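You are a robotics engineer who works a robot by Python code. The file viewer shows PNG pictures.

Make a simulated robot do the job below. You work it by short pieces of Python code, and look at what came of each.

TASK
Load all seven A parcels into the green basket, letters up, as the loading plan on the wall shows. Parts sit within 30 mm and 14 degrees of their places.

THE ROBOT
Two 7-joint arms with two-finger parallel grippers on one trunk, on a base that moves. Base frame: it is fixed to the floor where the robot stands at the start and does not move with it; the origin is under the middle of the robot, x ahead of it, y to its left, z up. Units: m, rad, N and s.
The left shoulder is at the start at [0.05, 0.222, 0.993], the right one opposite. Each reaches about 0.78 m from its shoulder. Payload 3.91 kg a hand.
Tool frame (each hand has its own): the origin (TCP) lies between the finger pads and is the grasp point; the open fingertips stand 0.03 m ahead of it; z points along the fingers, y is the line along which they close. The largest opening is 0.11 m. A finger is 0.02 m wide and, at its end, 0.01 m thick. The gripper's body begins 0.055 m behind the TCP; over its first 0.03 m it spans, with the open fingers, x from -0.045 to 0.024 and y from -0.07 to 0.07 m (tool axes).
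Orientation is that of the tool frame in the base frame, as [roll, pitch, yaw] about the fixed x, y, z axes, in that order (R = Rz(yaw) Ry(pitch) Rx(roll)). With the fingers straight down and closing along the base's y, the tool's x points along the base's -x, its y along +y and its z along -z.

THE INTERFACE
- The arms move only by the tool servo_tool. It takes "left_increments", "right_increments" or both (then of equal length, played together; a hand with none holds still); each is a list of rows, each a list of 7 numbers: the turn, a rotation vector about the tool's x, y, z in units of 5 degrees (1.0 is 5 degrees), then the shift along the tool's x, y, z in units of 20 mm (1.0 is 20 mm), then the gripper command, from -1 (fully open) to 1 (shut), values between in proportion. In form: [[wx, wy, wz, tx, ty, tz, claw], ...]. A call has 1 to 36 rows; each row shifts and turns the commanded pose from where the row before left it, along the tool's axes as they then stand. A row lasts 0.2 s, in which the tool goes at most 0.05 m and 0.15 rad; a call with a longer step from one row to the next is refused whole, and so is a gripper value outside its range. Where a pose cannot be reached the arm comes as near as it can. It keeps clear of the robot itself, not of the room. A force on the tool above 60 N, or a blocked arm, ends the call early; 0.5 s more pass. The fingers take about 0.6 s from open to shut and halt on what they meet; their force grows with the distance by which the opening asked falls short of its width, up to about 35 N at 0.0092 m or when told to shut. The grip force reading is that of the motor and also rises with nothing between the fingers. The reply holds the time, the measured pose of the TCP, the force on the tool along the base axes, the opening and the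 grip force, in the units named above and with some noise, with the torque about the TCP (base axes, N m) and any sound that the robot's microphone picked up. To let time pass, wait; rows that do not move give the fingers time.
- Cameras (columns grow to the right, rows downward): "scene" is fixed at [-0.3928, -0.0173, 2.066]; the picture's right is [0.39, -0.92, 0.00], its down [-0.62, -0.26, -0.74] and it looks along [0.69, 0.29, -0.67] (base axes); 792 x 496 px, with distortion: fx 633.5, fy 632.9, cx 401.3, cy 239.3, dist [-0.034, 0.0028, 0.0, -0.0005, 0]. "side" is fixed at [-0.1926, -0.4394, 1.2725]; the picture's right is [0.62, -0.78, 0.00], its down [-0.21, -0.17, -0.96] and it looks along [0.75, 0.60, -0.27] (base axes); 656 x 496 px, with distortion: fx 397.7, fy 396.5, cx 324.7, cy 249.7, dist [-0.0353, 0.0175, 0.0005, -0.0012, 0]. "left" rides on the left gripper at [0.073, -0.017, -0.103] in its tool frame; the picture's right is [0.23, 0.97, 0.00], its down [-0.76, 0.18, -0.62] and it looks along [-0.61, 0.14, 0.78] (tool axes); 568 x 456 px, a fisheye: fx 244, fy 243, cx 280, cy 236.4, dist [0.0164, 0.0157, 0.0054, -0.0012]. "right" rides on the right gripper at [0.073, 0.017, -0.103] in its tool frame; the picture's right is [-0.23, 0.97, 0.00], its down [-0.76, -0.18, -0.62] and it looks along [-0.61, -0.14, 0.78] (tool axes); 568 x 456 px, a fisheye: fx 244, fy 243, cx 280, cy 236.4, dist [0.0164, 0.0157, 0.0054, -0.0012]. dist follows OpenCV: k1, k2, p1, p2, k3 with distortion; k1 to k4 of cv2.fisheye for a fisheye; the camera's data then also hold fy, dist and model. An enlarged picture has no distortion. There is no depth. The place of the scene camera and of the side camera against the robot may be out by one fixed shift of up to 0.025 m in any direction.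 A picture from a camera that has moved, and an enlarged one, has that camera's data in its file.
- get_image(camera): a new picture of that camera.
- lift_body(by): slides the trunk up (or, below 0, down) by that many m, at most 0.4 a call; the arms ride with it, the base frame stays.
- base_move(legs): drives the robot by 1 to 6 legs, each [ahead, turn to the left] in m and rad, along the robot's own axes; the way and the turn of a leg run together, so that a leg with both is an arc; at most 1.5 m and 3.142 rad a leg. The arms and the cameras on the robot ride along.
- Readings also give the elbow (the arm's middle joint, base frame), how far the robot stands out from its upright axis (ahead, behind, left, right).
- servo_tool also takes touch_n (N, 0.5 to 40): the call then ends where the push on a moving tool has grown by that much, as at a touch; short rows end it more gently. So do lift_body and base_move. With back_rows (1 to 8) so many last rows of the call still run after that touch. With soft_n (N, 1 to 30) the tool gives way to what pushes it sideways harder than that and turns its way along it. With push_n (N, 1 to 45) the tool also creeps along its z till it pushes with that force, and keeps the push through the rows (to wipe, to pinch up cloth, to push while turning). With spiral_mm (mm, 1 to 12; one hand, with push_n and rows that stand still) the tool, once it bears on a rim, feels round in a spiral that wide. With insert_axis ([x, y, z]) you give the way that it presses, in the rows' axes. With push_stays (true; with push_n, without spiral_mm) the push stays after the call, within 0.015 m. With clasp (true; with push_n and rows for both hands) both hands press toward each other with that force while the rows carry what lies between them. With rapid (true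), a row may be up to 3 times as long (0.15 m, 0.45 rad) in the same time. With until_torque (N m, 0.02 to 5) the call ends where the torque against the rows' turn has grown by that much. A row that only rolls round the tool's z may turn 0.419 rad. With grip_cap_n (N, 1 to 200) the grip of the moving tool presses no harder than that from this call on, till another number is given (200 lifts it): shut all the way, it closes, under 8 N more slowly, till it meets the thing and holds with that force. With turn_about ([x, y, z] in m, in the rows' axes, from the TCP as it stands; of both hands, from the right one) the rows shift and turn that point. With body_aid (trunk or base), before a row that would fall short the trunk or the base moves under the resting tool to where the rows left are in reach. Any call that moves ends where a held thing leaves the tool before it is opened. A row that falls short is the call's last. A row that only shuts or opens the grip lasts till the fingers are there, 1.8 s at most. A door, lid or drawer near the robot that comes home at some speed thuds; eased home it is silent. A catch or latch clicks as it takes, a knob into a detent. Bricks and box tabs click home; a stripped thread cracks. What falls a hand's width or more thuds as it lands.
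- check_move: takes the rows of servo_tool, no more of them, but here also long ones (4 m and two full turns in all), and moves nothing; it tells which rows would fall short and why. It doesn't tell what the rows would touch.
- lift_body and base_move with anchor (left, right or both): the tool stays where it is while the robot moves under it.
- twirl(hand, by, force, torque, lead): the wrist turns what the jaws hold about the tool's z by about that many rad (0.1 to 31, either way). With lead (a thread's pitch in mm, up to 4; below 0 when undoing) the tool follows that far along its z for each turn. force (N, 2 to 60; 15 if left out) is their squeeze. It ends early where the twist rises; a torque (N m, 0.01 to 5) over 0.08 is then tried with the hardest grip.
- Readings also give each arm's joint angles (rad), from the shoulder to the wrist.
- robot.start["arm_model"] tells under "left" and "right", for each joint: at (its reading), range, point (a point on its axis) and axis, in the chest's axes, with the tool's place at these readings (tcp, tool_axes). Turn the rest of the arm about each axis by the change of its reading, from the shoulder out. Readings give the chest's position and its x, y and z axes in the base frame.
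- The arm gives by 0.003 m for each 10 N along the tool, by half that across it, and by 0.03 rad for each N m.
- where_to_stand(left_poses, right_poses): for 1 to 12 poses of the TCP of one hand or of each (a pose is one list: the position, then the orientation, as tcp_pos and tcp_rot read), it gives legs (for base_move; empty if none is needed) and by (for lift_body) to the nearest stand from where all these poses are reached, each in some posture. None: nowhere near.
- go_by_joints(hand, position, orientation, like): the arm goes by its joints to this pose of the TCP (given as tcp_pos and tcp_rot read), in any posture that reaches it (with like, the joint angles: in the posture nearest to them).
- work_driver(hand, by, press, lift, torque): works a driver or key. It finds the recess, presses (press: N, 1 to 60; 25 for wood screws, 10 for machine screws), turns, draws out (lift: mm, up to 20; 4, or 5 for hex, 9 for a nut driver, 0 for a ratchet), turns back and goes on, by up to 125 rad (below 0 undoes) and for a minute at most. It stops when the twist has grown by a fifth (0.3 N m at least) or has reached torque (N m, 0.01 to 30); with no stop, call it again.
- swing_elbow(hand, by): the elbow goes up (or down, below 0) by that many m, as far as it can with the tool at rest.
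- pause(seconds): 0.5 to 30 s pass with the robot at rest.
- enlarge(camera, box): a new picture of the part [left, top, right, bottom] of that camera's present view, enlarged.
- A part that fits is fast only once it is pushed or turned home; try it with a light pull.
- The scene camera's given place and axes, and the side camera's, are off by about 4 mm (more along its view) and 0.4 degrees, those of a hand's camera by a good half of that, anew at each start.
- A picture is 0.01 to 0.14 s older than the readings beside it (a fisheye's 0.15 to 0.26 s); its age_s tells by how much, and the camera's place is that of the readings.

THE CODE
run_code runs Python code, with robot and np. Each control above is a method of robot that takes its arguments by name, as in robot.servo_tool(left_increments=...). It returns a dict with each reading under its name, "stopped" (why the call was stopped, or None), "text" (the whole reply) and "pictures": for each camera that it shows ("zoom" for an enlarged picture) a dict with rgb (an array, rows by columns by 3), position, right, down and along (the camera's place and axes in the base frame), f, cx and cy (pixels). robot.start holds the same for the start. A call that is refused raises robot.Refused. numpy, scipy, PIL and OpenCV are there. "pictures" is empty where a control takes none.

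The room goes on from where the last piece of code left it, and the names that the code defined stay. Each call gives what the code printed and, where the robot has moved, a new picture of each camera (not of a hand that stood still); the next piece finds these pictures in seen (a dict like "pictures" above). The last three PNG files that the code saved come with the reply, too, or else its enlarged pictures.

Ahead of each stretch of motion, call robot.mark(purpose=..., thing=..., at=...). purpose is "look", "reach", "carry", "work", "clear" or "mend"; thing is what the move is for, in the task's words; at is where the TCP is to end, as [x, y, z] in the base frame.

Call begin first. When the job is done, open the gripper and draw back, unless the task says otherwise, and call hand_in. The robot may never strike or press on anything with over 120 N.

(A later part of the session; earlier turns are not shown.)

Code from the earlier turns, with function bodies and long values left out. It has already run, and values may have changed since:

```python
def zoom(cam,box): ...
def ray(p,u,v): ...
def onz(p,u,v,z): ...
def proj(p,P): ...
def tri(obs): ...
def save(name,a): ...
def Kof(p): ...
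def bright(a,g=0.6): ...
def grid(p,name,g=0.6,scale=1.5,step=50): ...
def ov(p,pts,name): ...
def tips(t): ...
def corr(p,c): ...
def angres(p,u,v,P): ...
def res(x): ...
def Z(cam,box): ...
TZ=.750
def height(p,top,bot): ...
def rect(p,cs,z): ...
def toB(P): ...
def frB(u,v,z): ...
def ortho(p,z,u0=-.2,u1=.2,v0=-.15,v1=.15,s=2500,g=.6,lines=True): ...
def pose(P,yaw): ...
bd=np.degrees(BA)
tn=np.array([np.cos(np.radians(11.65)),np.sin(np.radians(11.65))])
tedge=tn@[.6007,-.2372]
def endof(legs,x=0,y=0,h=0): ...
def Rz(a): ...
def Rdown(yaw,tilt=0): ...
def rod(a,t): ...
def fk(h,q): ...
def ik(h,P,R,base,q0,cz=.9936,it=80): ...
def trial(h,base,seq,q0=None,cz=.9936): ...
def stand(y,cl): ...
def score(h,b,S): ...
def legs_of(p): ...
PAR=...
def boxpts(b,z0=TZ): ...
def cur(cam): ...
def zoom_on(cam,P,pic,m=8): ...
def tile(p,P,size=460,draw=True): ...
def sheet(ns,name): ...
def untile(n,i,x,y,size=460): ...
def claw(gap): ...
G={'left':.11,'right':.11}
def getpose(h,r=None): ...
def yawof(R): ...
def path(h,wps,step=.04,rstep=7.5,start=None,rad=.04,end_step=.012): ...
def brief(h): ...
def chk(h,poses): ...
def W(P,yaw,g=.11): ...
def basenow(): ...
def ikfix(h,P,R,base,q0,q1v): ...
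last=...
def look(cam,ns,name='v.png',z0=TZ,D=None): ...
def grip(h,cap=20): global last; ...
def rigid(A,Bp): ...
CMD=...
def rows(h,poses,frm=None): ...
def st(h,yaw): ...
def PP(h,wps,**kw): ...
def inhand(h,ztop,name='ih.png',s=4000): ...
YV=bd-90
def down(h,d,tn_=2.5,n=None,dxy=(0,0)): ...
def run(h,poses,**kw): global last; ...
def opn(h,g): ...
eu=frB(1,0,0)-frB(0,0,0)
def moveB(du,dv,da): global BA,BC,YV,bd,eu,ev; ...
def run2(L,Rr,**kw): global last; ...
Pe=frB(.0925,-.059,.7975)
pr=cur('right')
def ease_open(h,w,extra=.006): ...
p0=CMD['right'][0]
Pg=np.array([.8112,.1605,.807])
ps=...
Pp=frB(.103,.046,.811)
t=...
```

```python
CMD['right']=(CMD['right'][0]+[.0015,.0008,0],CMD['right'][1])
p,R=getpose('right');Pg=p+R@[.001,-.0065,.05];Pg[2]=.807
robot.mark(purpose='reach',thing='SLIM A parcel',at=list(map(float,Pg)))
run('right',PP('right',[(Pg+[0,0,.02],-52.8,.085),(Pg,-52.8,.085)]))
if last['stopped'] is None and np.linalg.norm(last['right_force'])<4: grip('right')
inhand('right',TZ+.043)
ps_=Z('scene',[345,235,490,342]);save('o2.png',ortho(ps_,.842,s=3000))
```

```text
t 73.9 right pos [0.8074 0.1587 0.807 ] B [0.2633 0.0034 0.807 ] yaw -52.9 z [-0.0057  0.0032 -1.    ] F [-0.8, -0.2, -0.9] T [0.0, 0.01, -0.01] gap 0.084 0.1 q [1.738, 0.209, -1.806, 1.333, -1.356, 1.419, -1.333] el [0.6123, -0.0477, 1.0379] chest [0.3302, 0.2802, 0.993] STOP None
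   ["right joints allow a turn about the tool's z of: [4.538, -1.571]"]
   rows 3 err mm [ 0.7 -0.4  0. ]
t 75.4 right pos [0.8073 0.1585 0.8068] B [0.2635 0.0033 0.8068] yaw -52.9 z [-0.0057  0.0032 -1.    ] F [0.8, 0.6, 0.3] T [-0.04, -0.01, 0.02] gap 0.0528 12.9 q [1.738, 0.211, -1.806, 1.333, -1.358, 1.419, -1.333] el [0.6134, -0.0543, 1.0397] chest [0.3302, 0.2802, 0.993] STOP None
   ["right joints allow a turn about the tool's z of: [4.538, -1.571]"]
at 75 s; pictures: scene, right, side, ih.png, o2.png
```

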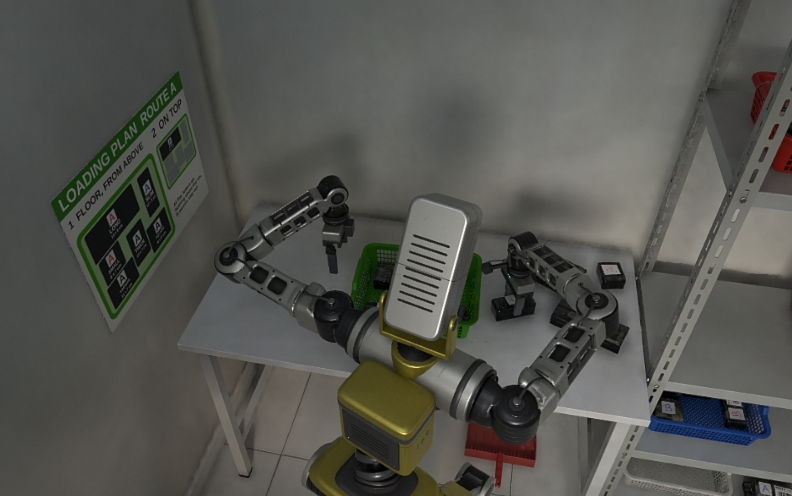

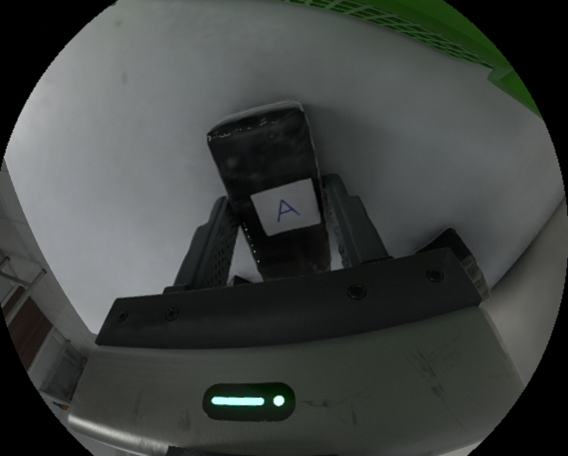

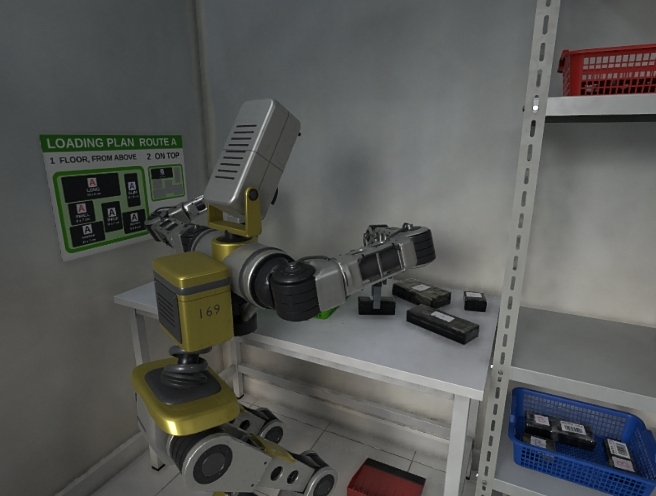

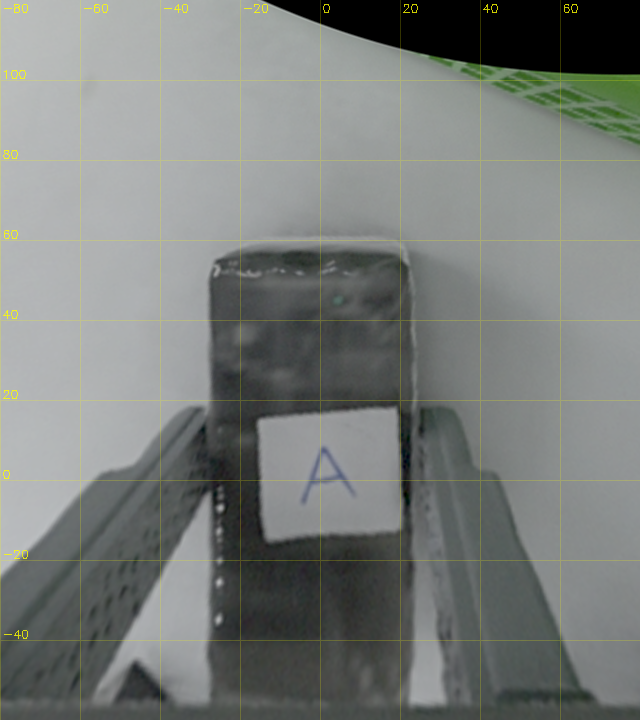

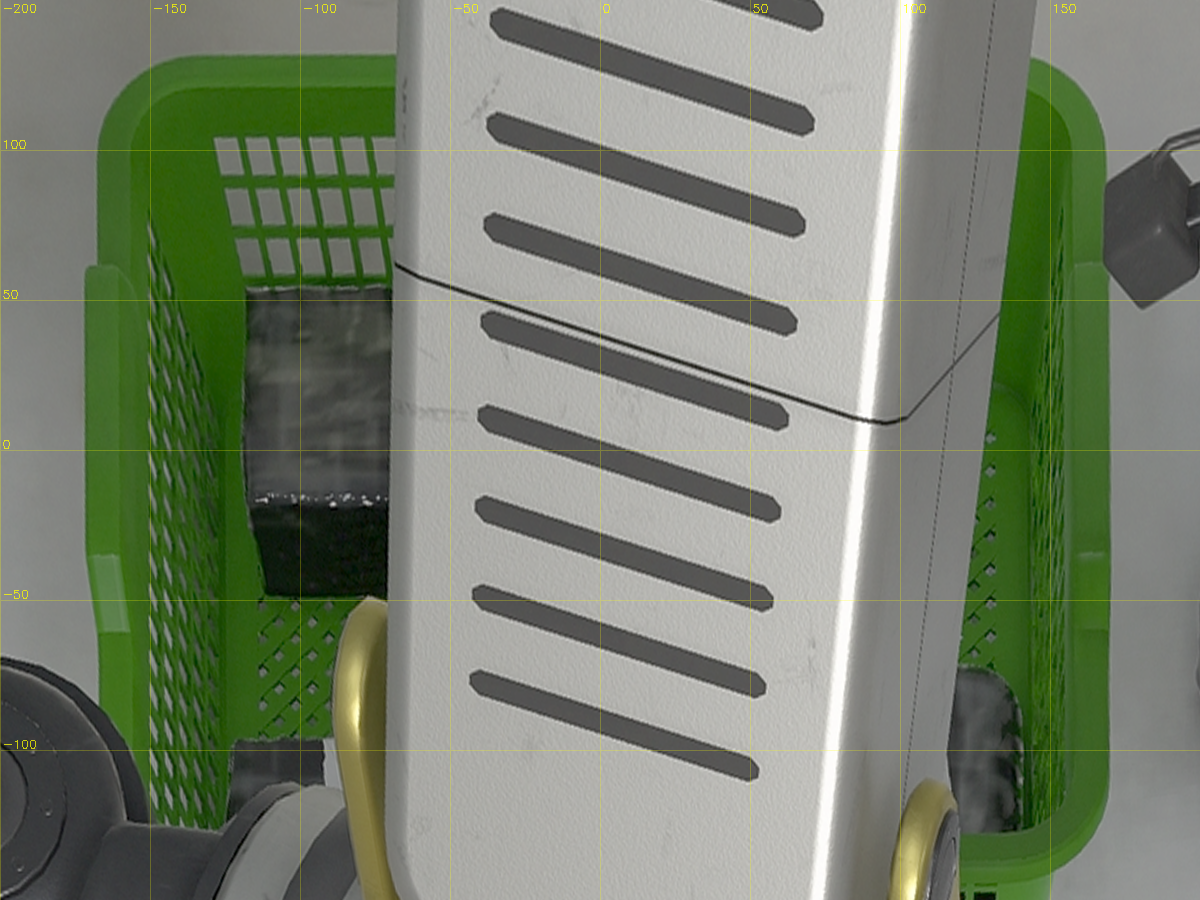

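```python
moveB(.001,-.002,0)
Pp=frB(.103,.046,.811);p0=CMD['right'][0]
ps=PP('right',[(p0+[0,0,.135],-48,0),(frB(.100,.045,.942),bd-2,0),(Pp+[0,0,.058],bd,0)],rad=.04,end_step=.004)
t=robot.check_move(right_increments=rows('right',ps+[W(Pp,bd,0)]))['text'];print(t)
if 'every' in t:
    robot.mark(purpose='carry',thing='SLIM A parcel',at=list(map(float,Pp)))
    run('right',ps)
    pr=cur('right');save('o1.png',ortho(pr,TZ+.005));save('o2.png',ortho(pr,TZ+.040));save('o3.png',ortho(pr,.842))
```

```text
every row is in reach
t 78.9 right pos [0.8066 0.3237 0.8696] B [0.1024 0.0459 0.8696] yaw 14.6 z [-0.0008 -0.0008 -1.    ] F [-0.5, -0.1, -1.6] T [0.03, 0.0, -0.03] gap 0.0527 17.1 q [1.773, -0.293, -1.648, 0.867, -1.339, 1.593, -2.443] el [0.6241, 0.0975, 1.0475] chest [0.3306, 0.28, 0.994] STOP None
   ["right joints allow a turn about the tool's z of: [5.585, -0.524]"]
   rows 15 err mm [-0.2  0.6  0.6]
at 79 s; pictures: scene, right, side, o1.png, o2.png, o3.png
```

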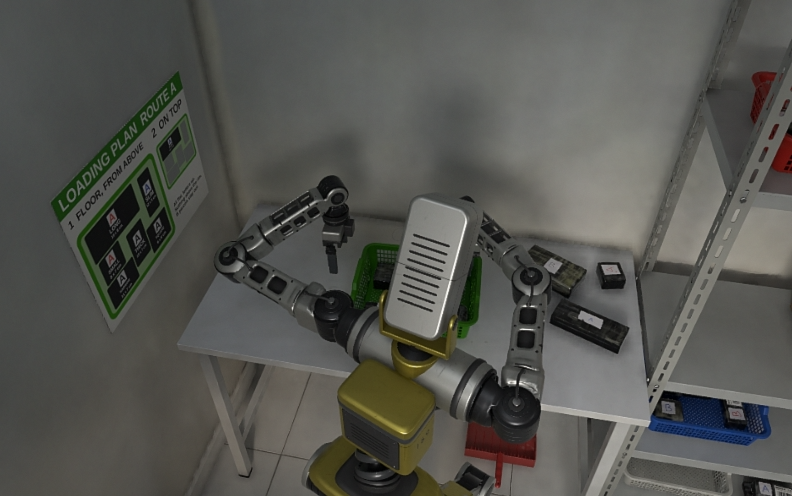

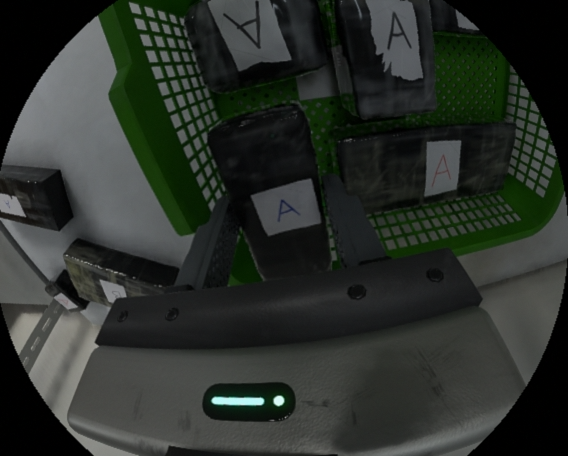

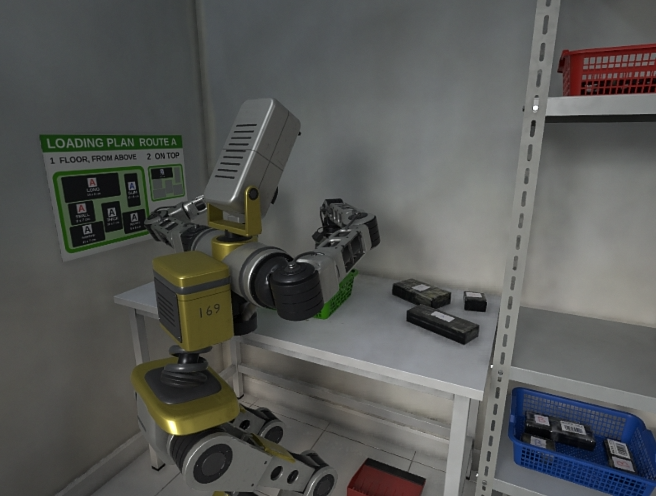

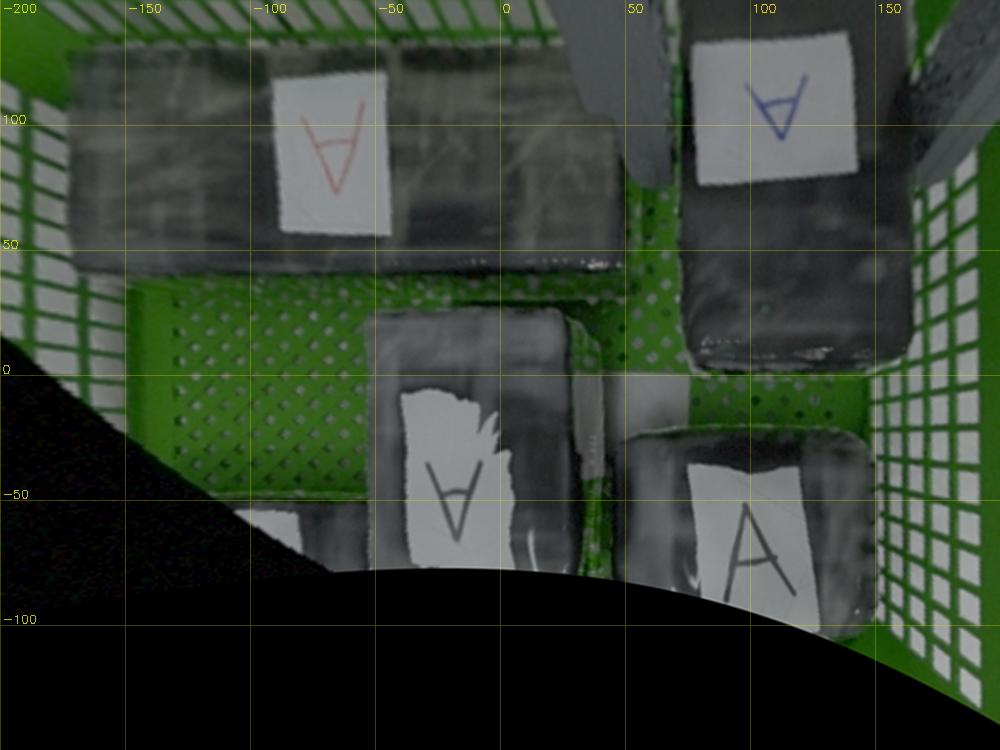

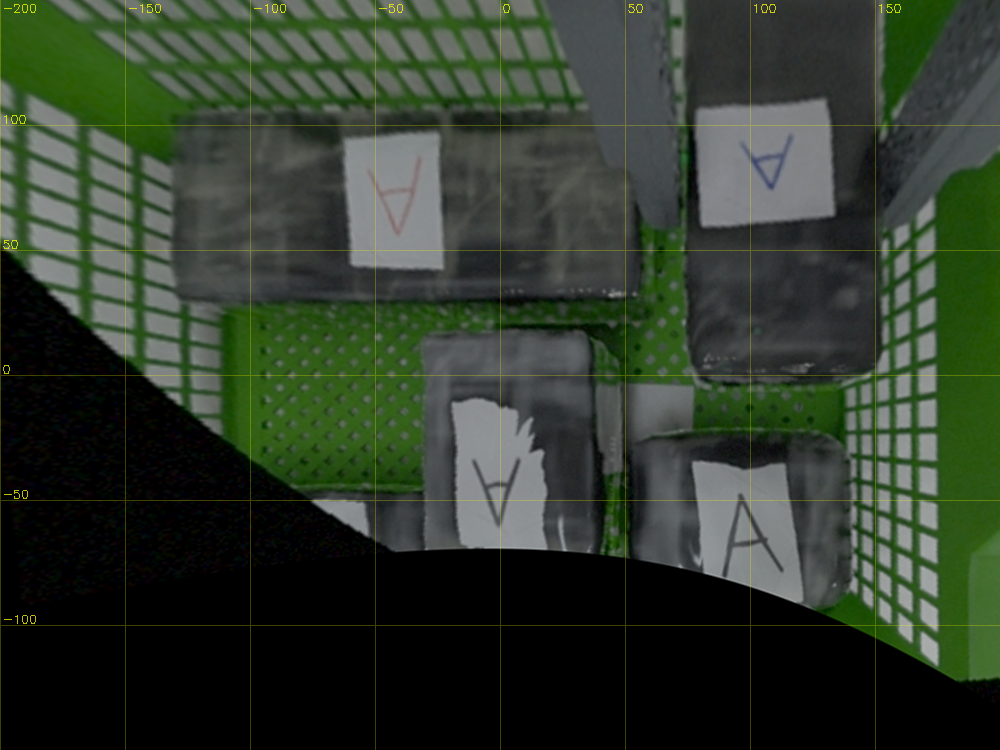

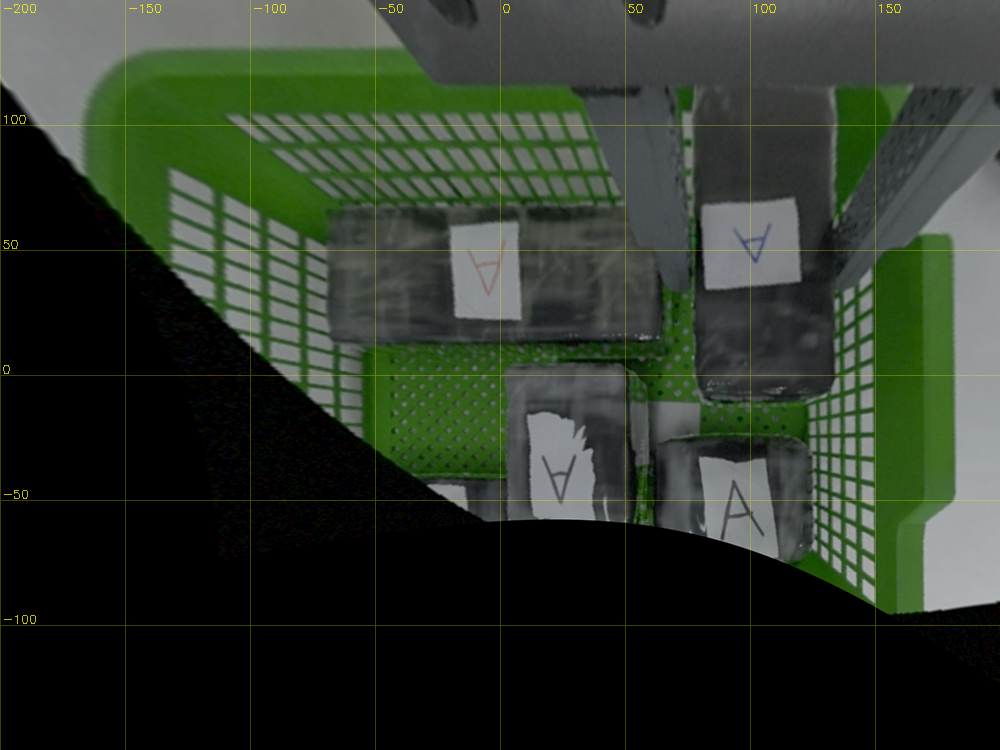

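```python
p0=CMD['right'][0];Pe=frB(.102,.0445,.807)
ps=[W([*(p0+(Pe-p0)*min(1,k/4))[:2],p0[2]+(Pe[2]-p0[2])*k/13],bd,0) for k in range(1,14)]
run('right',ps,touch_n=2.5)
pr=cur('right');save('o1.png',ortho(pr,TZ+.040))
```

```text
t 82.2 right pos [0.8055 0.3234 0.81  ] B [0.1024 0.0448 0.81  ] yaw 14.8 z [-0.0008 -0.0008 -1.    ] F [0.0, 0.5, -0.3] T [0.0, 0.01, -0.04] gap 0.0527 17.4 q [1.669, -0.286, -1.712, 0.911, -1.395, 1.497, -2.417] el [0.6275, 0.0955, 1.0171] chest [0.3305, 0.28, 0.994] STOP stopped in row 13 (right hand): the force on the tool changed by as much as was asked; the commanded pose now lies on the row's line, as far along as the tool got
   ["right joints allow a turn about the tool's z of: [5.585, -0.524]", "stopped in row 13 (right hand): the force on the tool changed by as much as was asked; the commanded pose now lies on the row's line, as far along as the tool got"]
   rows 13 err mm [ 0.4 -0.3  3. ]
at 82 s; pictures: scene, right, side, o1.png
```

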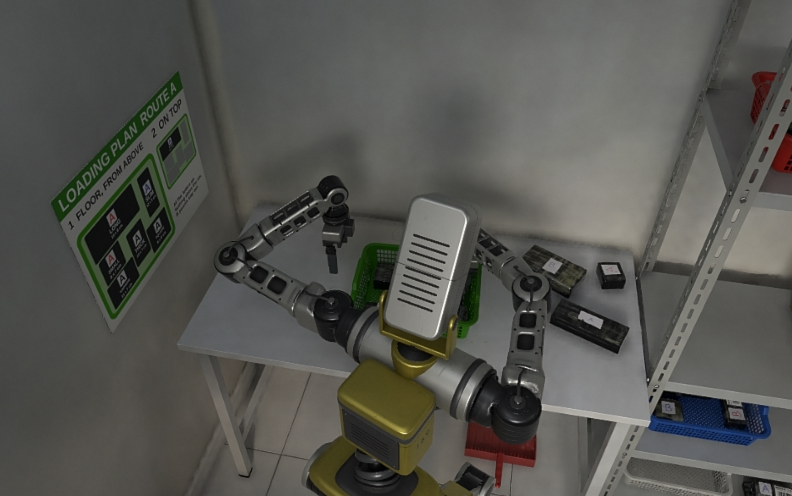

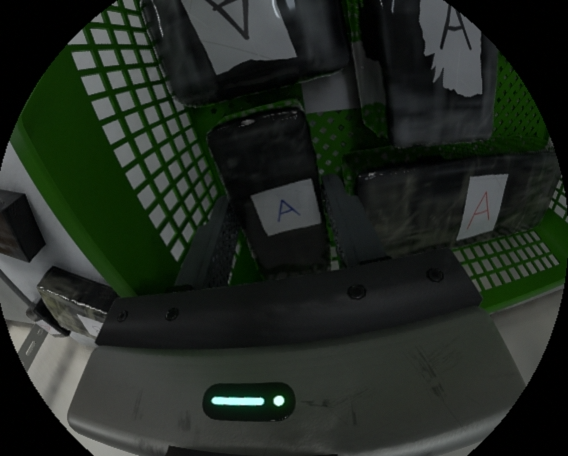

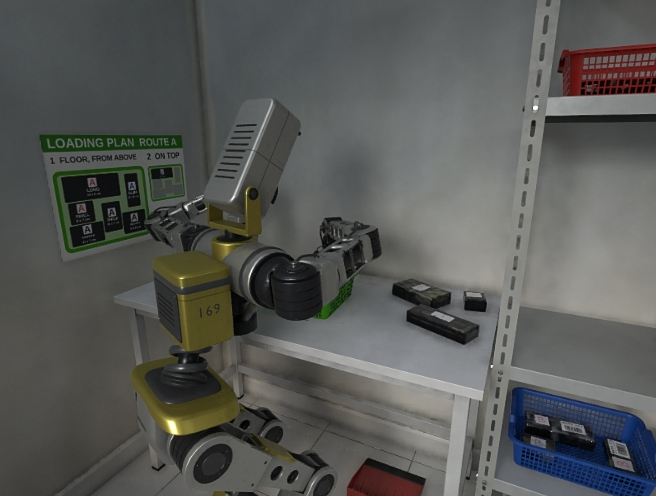

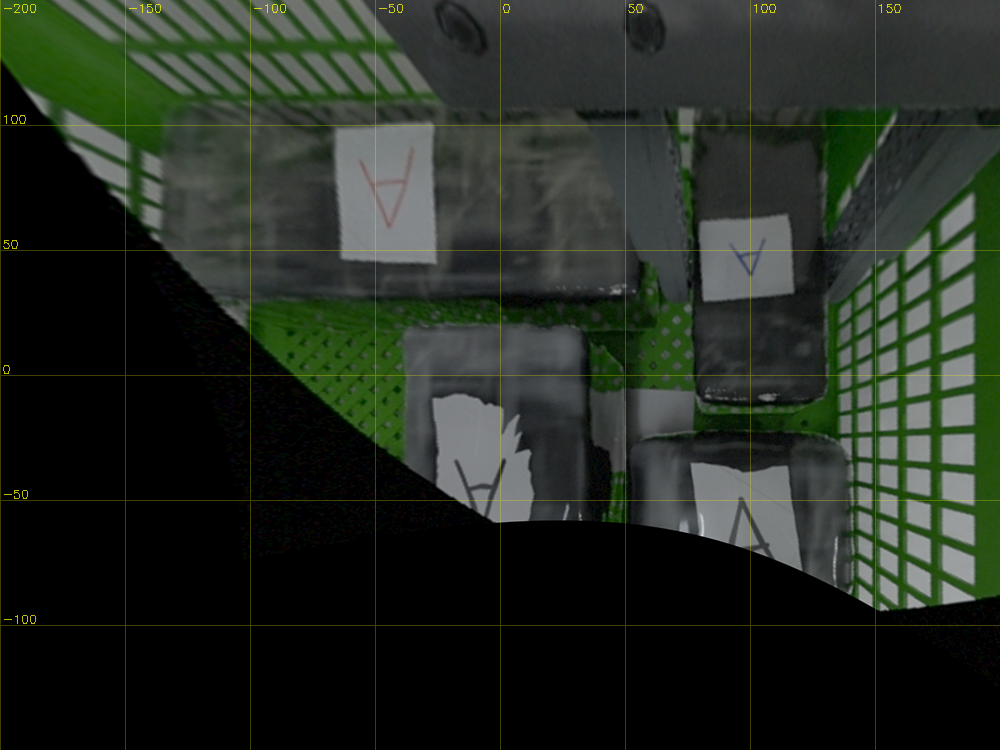

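```python
p0=CMD['right'][0]
robot.mark(purpose='clear',thing='SLIM A parcel',at=list(map(float,p0+[0,0,.11])))
ease_open('right',.053,.007)
if last['right_finger_gap']>.057:
    ps=PP('right',[(p0+[0,0,.115],bd,G['right']),([.845,.255,.925],-15,.11)],rad=.035)
    t=robot.check_move(right_increments=rows('right',ps))['text'];print(t)
    if 'every' in t: run('right',ps)
sc=cur('scene');sd_=cur('side')
def vint(a,b):
    o1,d1=ray(*a);o2,d2=ray(*b);s=np.linalg.solve(np.c_[d1[:2],-d2[:2]],(o2-o1)[:2]);return o1+s[0]*d1
print('post left edge',vint((sc,690,292),(sd_,503,280)))
print(robot.where_to_stand(right_poses=[pose([1.0,-.05,.81],-66)])['text'])
print(robot.where_to_stand(right_poses=[pose([.98,-.04,.81],-66),pose([.8,.55,.83],0)])['text'])
print(robot.where_to_stand(right_poses=[pose([.98,-.04,.81],-66),pose([.6,.6,.83],0)])['text'])
save('o1.png',ortho(cur('right'),TZ+.042))
```

```text
t 83.3 right pos [0.8056 0.3232 0.8101] B [0.1026 0.0449 0.8101] yaw 14.6 z [-0.0008 -0.0008 -1.    ] F [0.0, -0.3, 1.4] T [-0.02, -0.01, -0.02] gap 0.0605 0.1 q [1.669, -0.286, -1.712, 0.909, -1.395, 1.497, -2.417] el [0.6275, 0.0955, 1.0171] chest [0.3305, 0.28, 0.994] STOP None
   ["right joints allow a turn about the tool's z of: [5.585, -0.524]"]
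   rows 3 err mm [ 0.5 -0.5  0.1]
every row is in reach
t 85.3 right pos [0.8445 0.256  0.9254] B [0.1774 0.0657 0.9254] yaw -15.2 z [ 0.0004  0.0015 -1.    ] F [-0.3, 0.0, 0.0] T [-0.02, -0.02, 0.0] gap 0.1097 0.1 q [1.852, -0.211, -1.623, 0.723, -1.304, 1.702, -2.135] el [0.6193, 0.0747, 1.0734] chest [0.3305, 0.28, 0.994] STOP None
   ["right joints allow a turn about the tool's z of: [5.236, -0.873]"]
   rows 8 err mm [-0.5  1.   0.4]
post left edge [ 0.7117 -0.2217  1.0799]
legs: [[0.0, -1.571], [0.075, 0.0], [0.0, 2.618]]
by: 0.0
legs: [[0.0, -1.571], [0.15, 0.0], [0.0, 3.142]]
by: 0.0
legs: [[0.0, -1.571], [0.15, 0.0], [0.0, 3.142]]
by: 0.0
at 85 s; pictures: scene, right, side, o1.png
```

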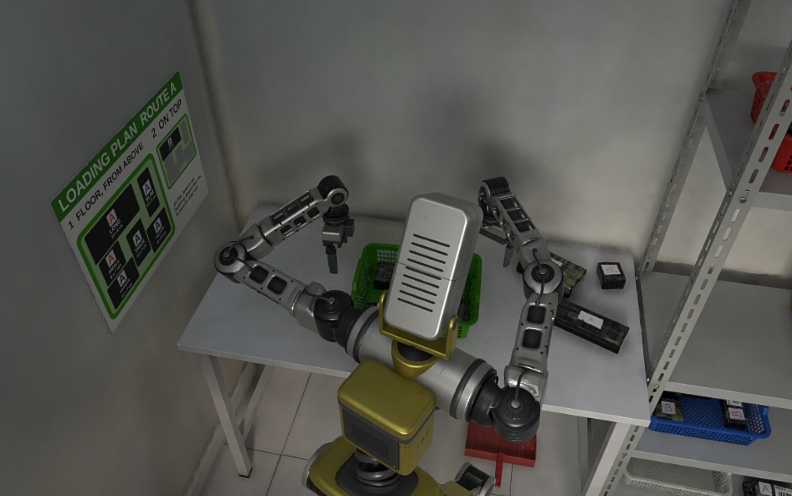

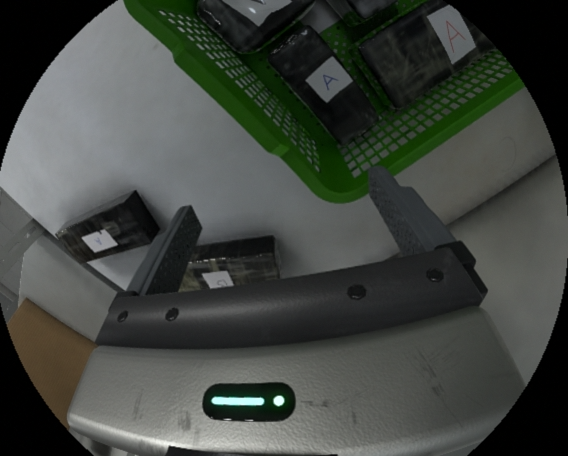

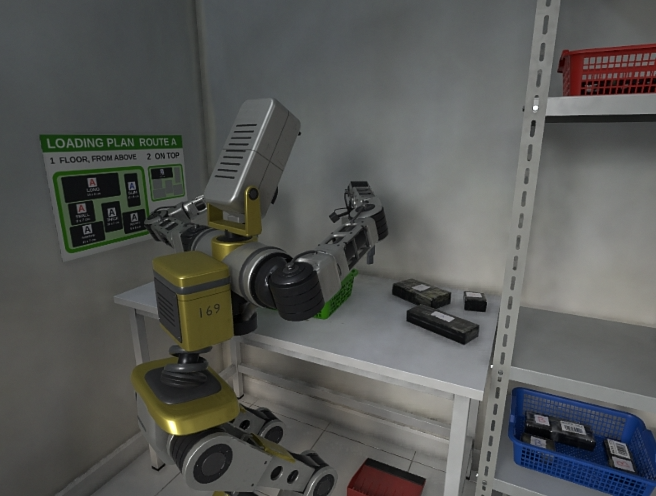

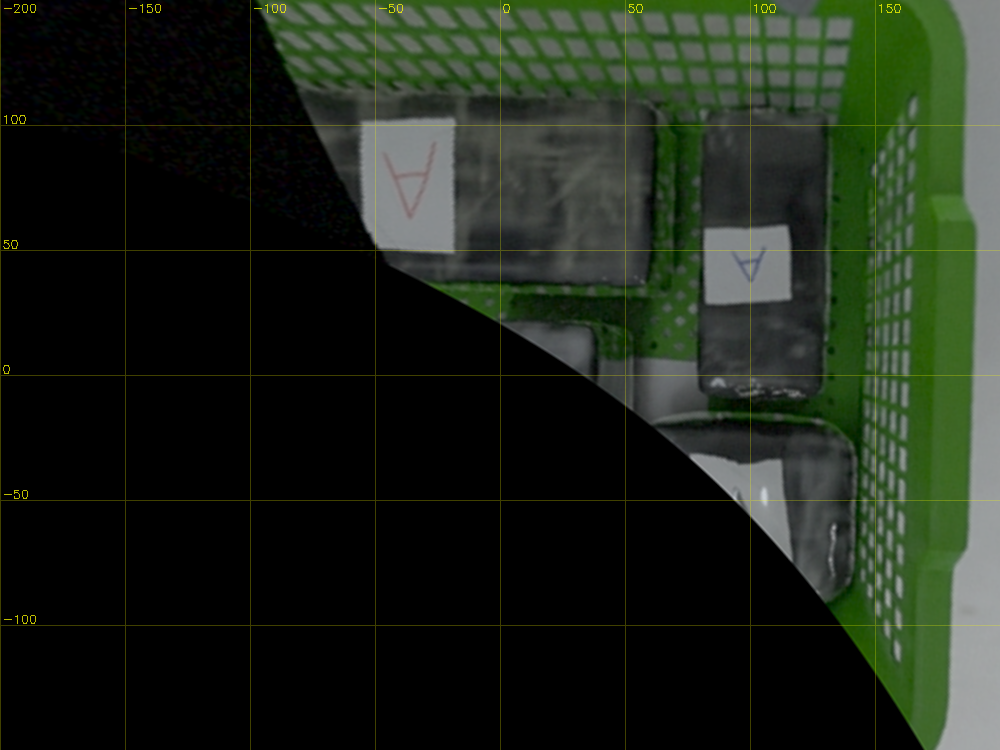

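```python
Pg=np.array([1.0385,-.0685,.807])
robot.mark(purpose='reach',thing='SMALL A parcel',at=list(map(float,Pg)))
last=robot.base_move(legs=[[0.0,float(np.radians(38.5-basenow()[2]))]],anchor='right');brief('right');brief('left');print(basenow(),tedge-tn@basenow()[:2])
CMD={h:getpose(h) for h in('left','right')}
ps=PP('right',[([.975,.17,.91],-35,.11),(Pg+[-.003,.003,.07],-65,.11),(Pg+[0,0,.032],-66,.11)],rad=.06,end_step=.005)
chk('right',ps+[W(Pg,-66),W(Pg+[0,0,.06],-66),W([.96,.17,.935],-30),W(frB(-.088,-.007,.935),bd),W(frB(-.088,-.007,.81),bd)])
```

```text
t 93.2 right pos [0.844  0.2614 0.9267] B [0.172  0.0666 0.9267] yaw -14.4 z [ 0.0004  0.0015 -1.    ] F [-0.1, 0.2, 0.2] T [-0.02, 0.01, 0.0] gap 0.1097 0.1 q [2.014, 1.234, -1.688, 1.885, -1.335, 1.808, -1.534] el [0.7672, -0.0064, 1.0428] chest [0.3306, 0.28, 0.9945] STOP None
t 93.2 left pos [0.2939 0.7668 0.9277] B [-0.455  -0.3395  0.9277] yaw -24.7 z [ 0.0038  0.0011 -1.    ] F [0.4, -0.7, -0.2] T [0.0, 0.01, 0.01] gap 0.1097 0.1 q [1.674, 1.651, -1.196, 2.14, 1.836, -1.969, -0.576] el [0.0361, 0.7092, 1.0013] chest [0.3306, 0.28, 0.9945] STOP None
(0.3306, 0.28, np.float64(39.188627797220526)) 0.1600961940054283
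every row is in reach
at 93 s; pictures: scene, right, left, side
```

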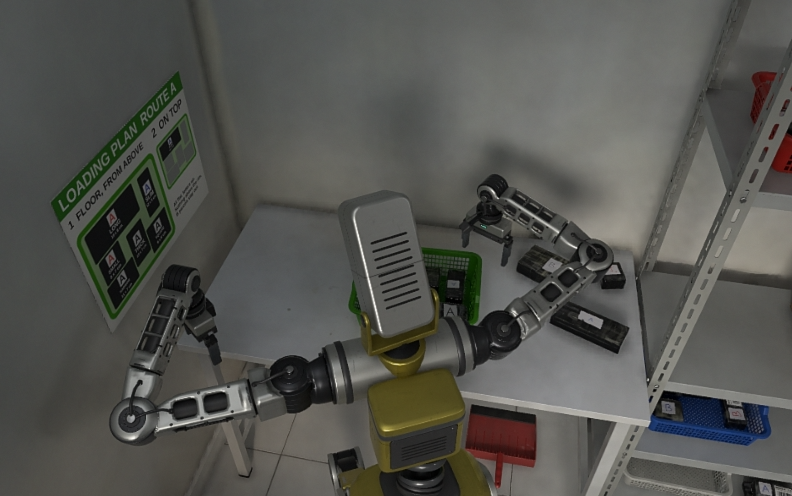

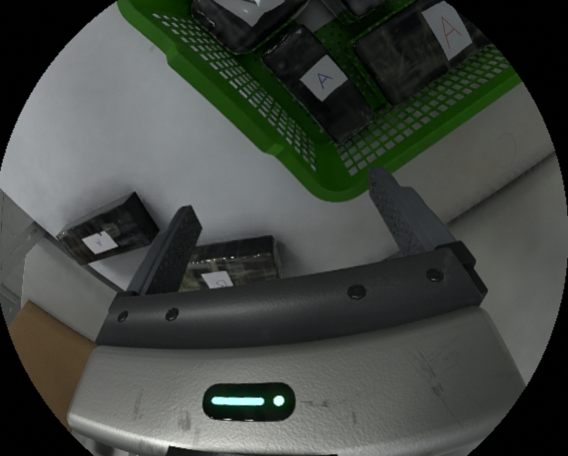

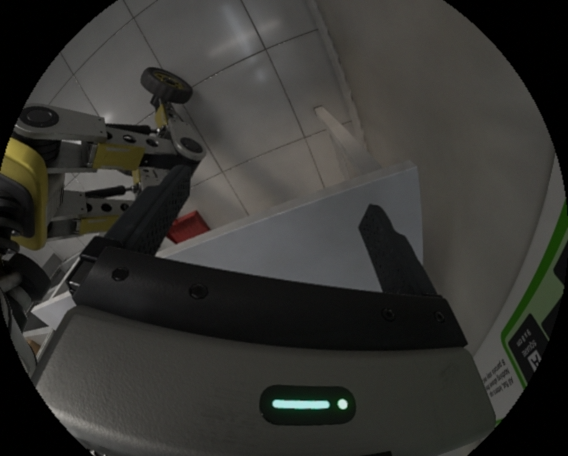

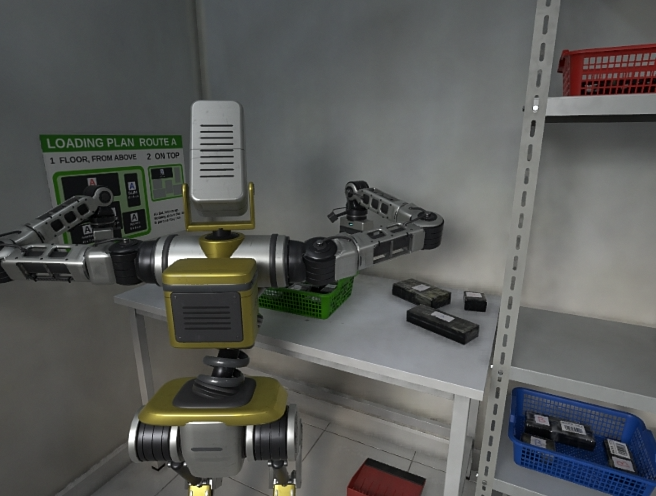

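```python
robot.mark(purpose='reach',thing='SMALL A parcel',at=list(map(float,Pg)))
run('right',ps);inhand('right',TZ+.039)
```

```text
t 96.4 right pos [ 1.039 -0.068  0.837] B [0.5398 0.1729 0.837 ] yaw -65.8 z [-0.0028 -0.0002 -1.    ] F [0.4, 0.8, 0.0] T [-0.02, 0.01, 0.0] gap 0.1097 0.0 q [1.84, 1.353, -1.815, 0.614, -1.552, 1.63, -2.053] el [0.7557, -0.0317, 1.0116] chest [0.3306, 0.28, 0.9937] STOP None
   ["right joints allow a turn about the tool's z of: [5.061, -0.873]"]
   rows 14 err mm [ 0.5  0.5 -2. ]
at 96 s; pictures: scene, right, side, ih.png
```

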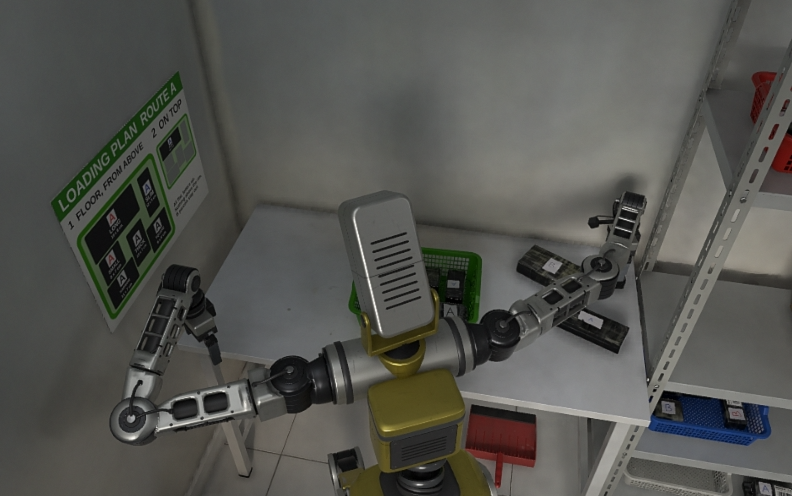

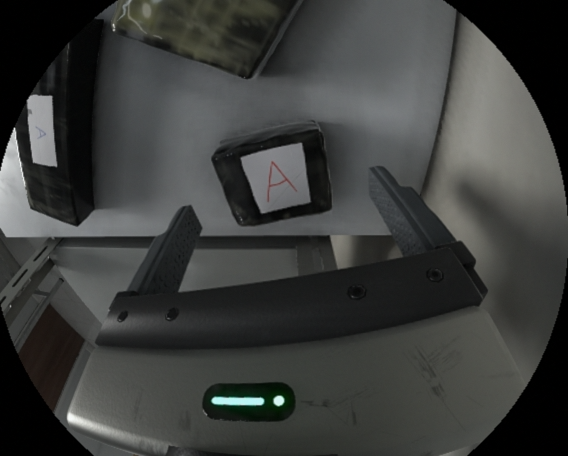

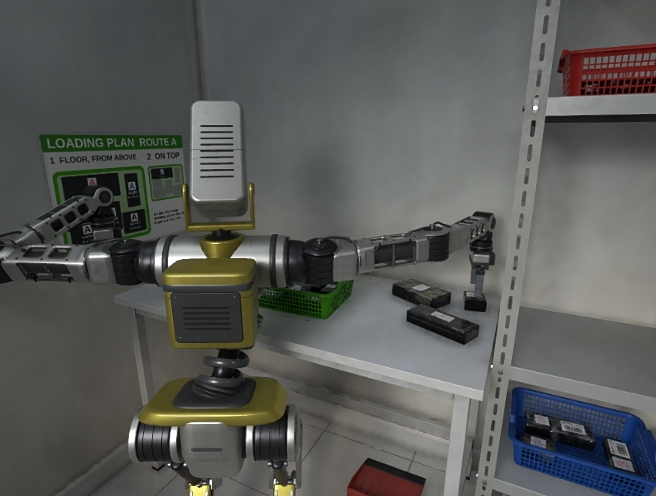

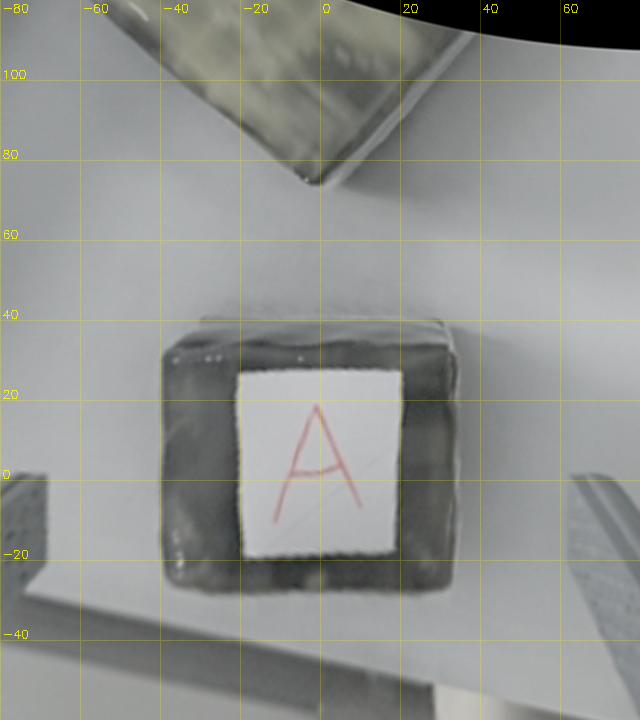

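```python
p,R=getpose('right');Pg=p+R@[.0025,-.001,.04];Pg[2]=.805
robot.mark(purpose='reach',thing='SMALL A parcel',at=list(map(float,Pg)))
run('right',PP('right',[(Pg,-65.8,.11)]))
if last['stopped'] is None and np.linalg.norm(last['right_force'])<4: grip('right')
inhand('right',TZ+.039)
p,R=getpose('right');PAR['small']=[p[0],p[1],yawof(R)+90,.081,.0685,.041]
look('side',['small'],'v2.png')
ps_=Z('scene',[345,235,490,342]);save('o2.png',ortho(ps_,.842,s=3000))
```

```text
t 97.4 right pos [ 1.0367 -0.0669  0.8043] B [0.5381 0.171  0.8043] yaw -65.9 z [-0.0032  0.0008 -1.    ] F [-0.7, 0.0, 1.0] T [0.03, 0.04, 0.01] gap 0.1097 0.1 q [1.735, 1.379, -1.824, 0.668, -1.48, 1.541, -2.023] el [0.751, -0.0356, 1.0004] chest [0.3305, 0.28, 0.9937] STOP None
   ["right joints allow a turn about the tool's z of: [4.887, -0.873]"]
   rows 3 err mm [-0.3 -0.8 -0.7]
t 99.1 right pos [ 1.0367 -0.0669  0.8045] B [0.5381 0.171  0.8045] yaw -65.8 z [-0.0019  0.0003 -1.    ] F [-0.4, 0.0, -0.3] T [-0.02, -0.02, -0.02] gap 0.0806 20.5 q [1.737, 1.379, -1.822, 0.67, -1.482, 1.543, -2.023] el [0.751, -0.0356, 1.0004] chest [0.3305, 0.28, 0.9937] STOP None
   ["right joints allow a turn about the tool's z of: [4.887, -0.873]"]
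at 99 s; pictures: scene, right, side, ih.png, v2.png, o2.png
```

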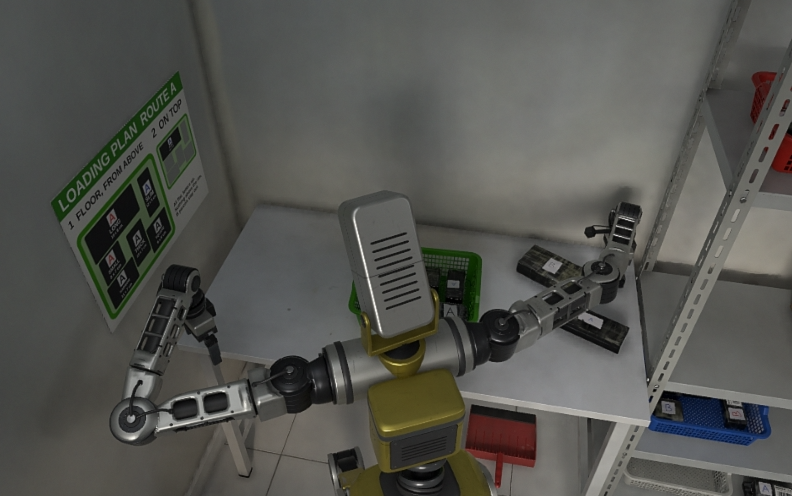

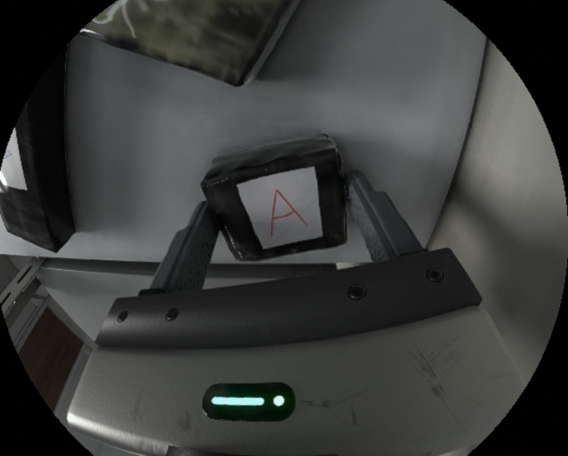

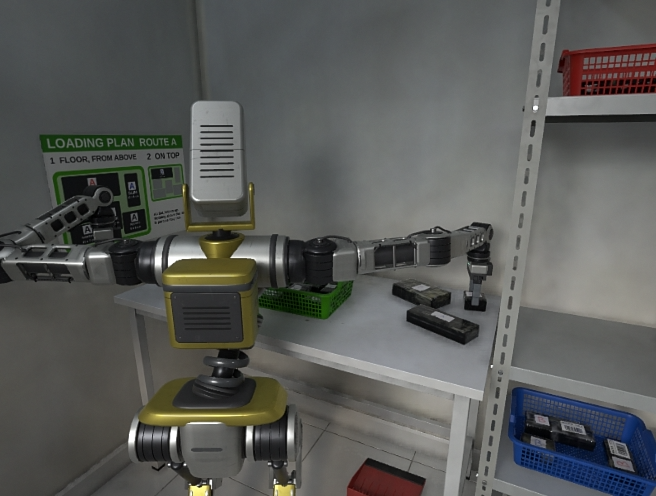

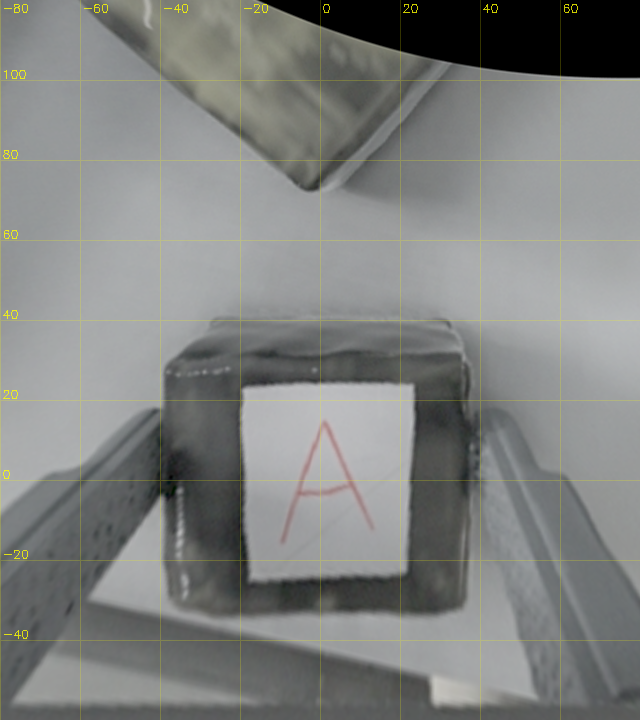

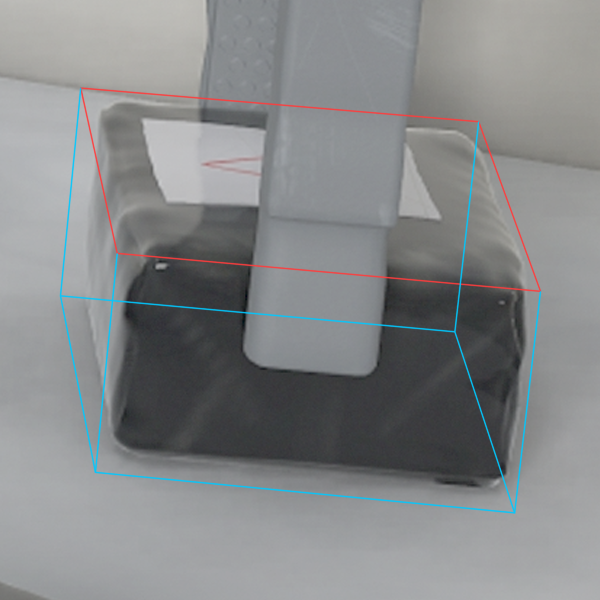

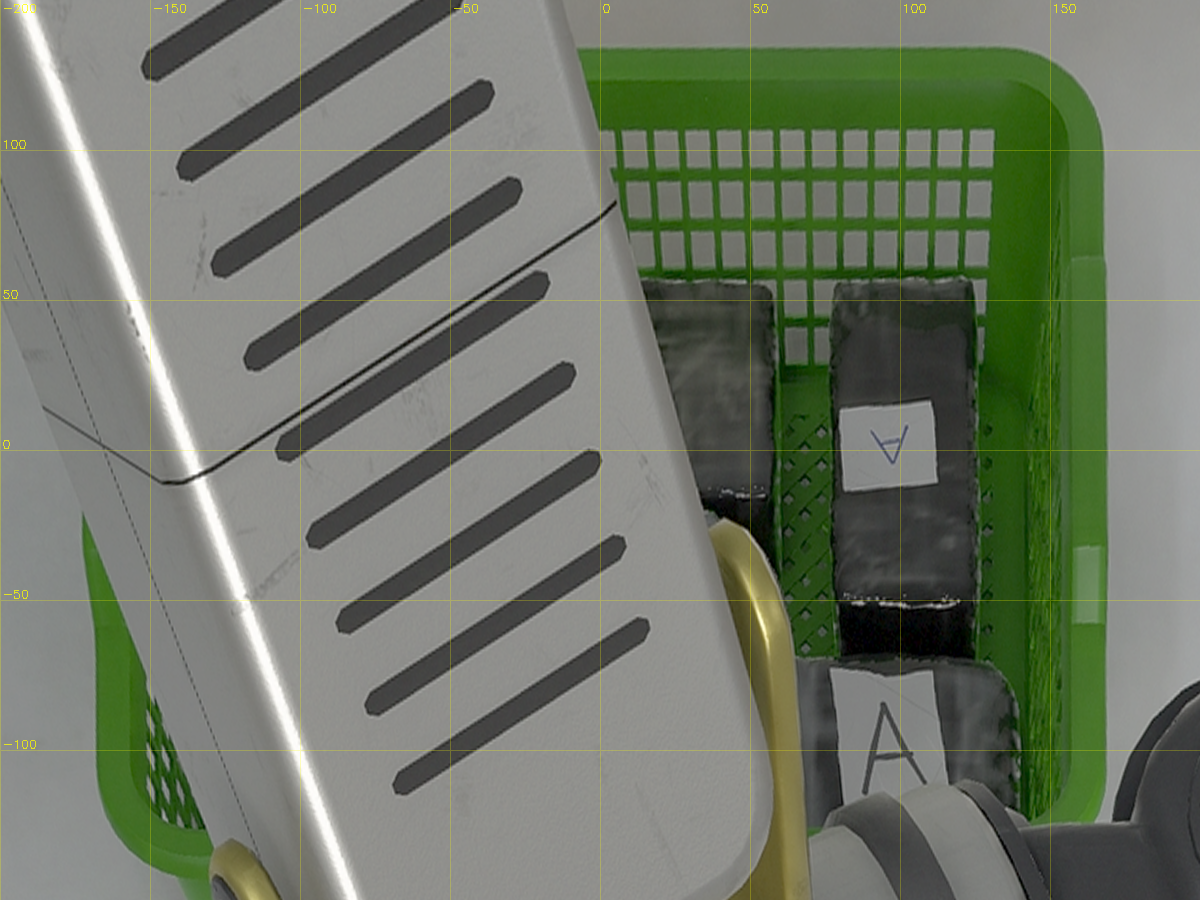

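```python
Pp=frB(-.088,-.0065,.8085);p0=CMD['right'][0]
ps=PP('right',[(p0+[-.002,.002,.085],-65,0),([.95,.17,.94],-30,0),(frB(-.085,-.0065,.942),bd-2,0),(Pp+[0,0,.05],bd,0)],rad=.05,end_step=.003)
t=robot.check_move(right_increments=rows('right',ps+[W(Pp,bd,0)]))['text'];print(t,len(ps))
if 'every' in t:
    robot.mark(purpose='carry',thing='SMALL A parcel',at=list(map(float,Pp)))
    run('right',ps)
    pr=cur('right');save('o1.png',ortho(pr,TZ+.005,u1=.05,s=3500));save('o2.png',ortho(pr,TZ+.037,u1=.05,s=3500));inhand('right',getpose('right')[0][2]-.0155)
```

```text
every row is in reach 23
t 104.1 right pos [0.708  0.4948 0.8573] B [-0.088  -0.0067  0.8573] yaw 14.2 z [ 0.0004 -0.0015 -1.    ] F [0.0, -0.7, -0.6] T [0.02, -0.02, 0.02] gap 0.0806 20.3 q [1.798, 0.463, -1.681, 1.721, -1.37, 1.534, -1.463] el [0.7877, 0.2175, 1.0532] chest [0.3305, 0.28, 0.9939] STOP None
   ["right joints allow a turn about the tool's z of: [4.887, -1.571]"]
   rows 23 err mm [-0.2 -0.1 -1.2]
at 104 s; pictures: scene, right, side, o1.png, o2.png, ih.png
```

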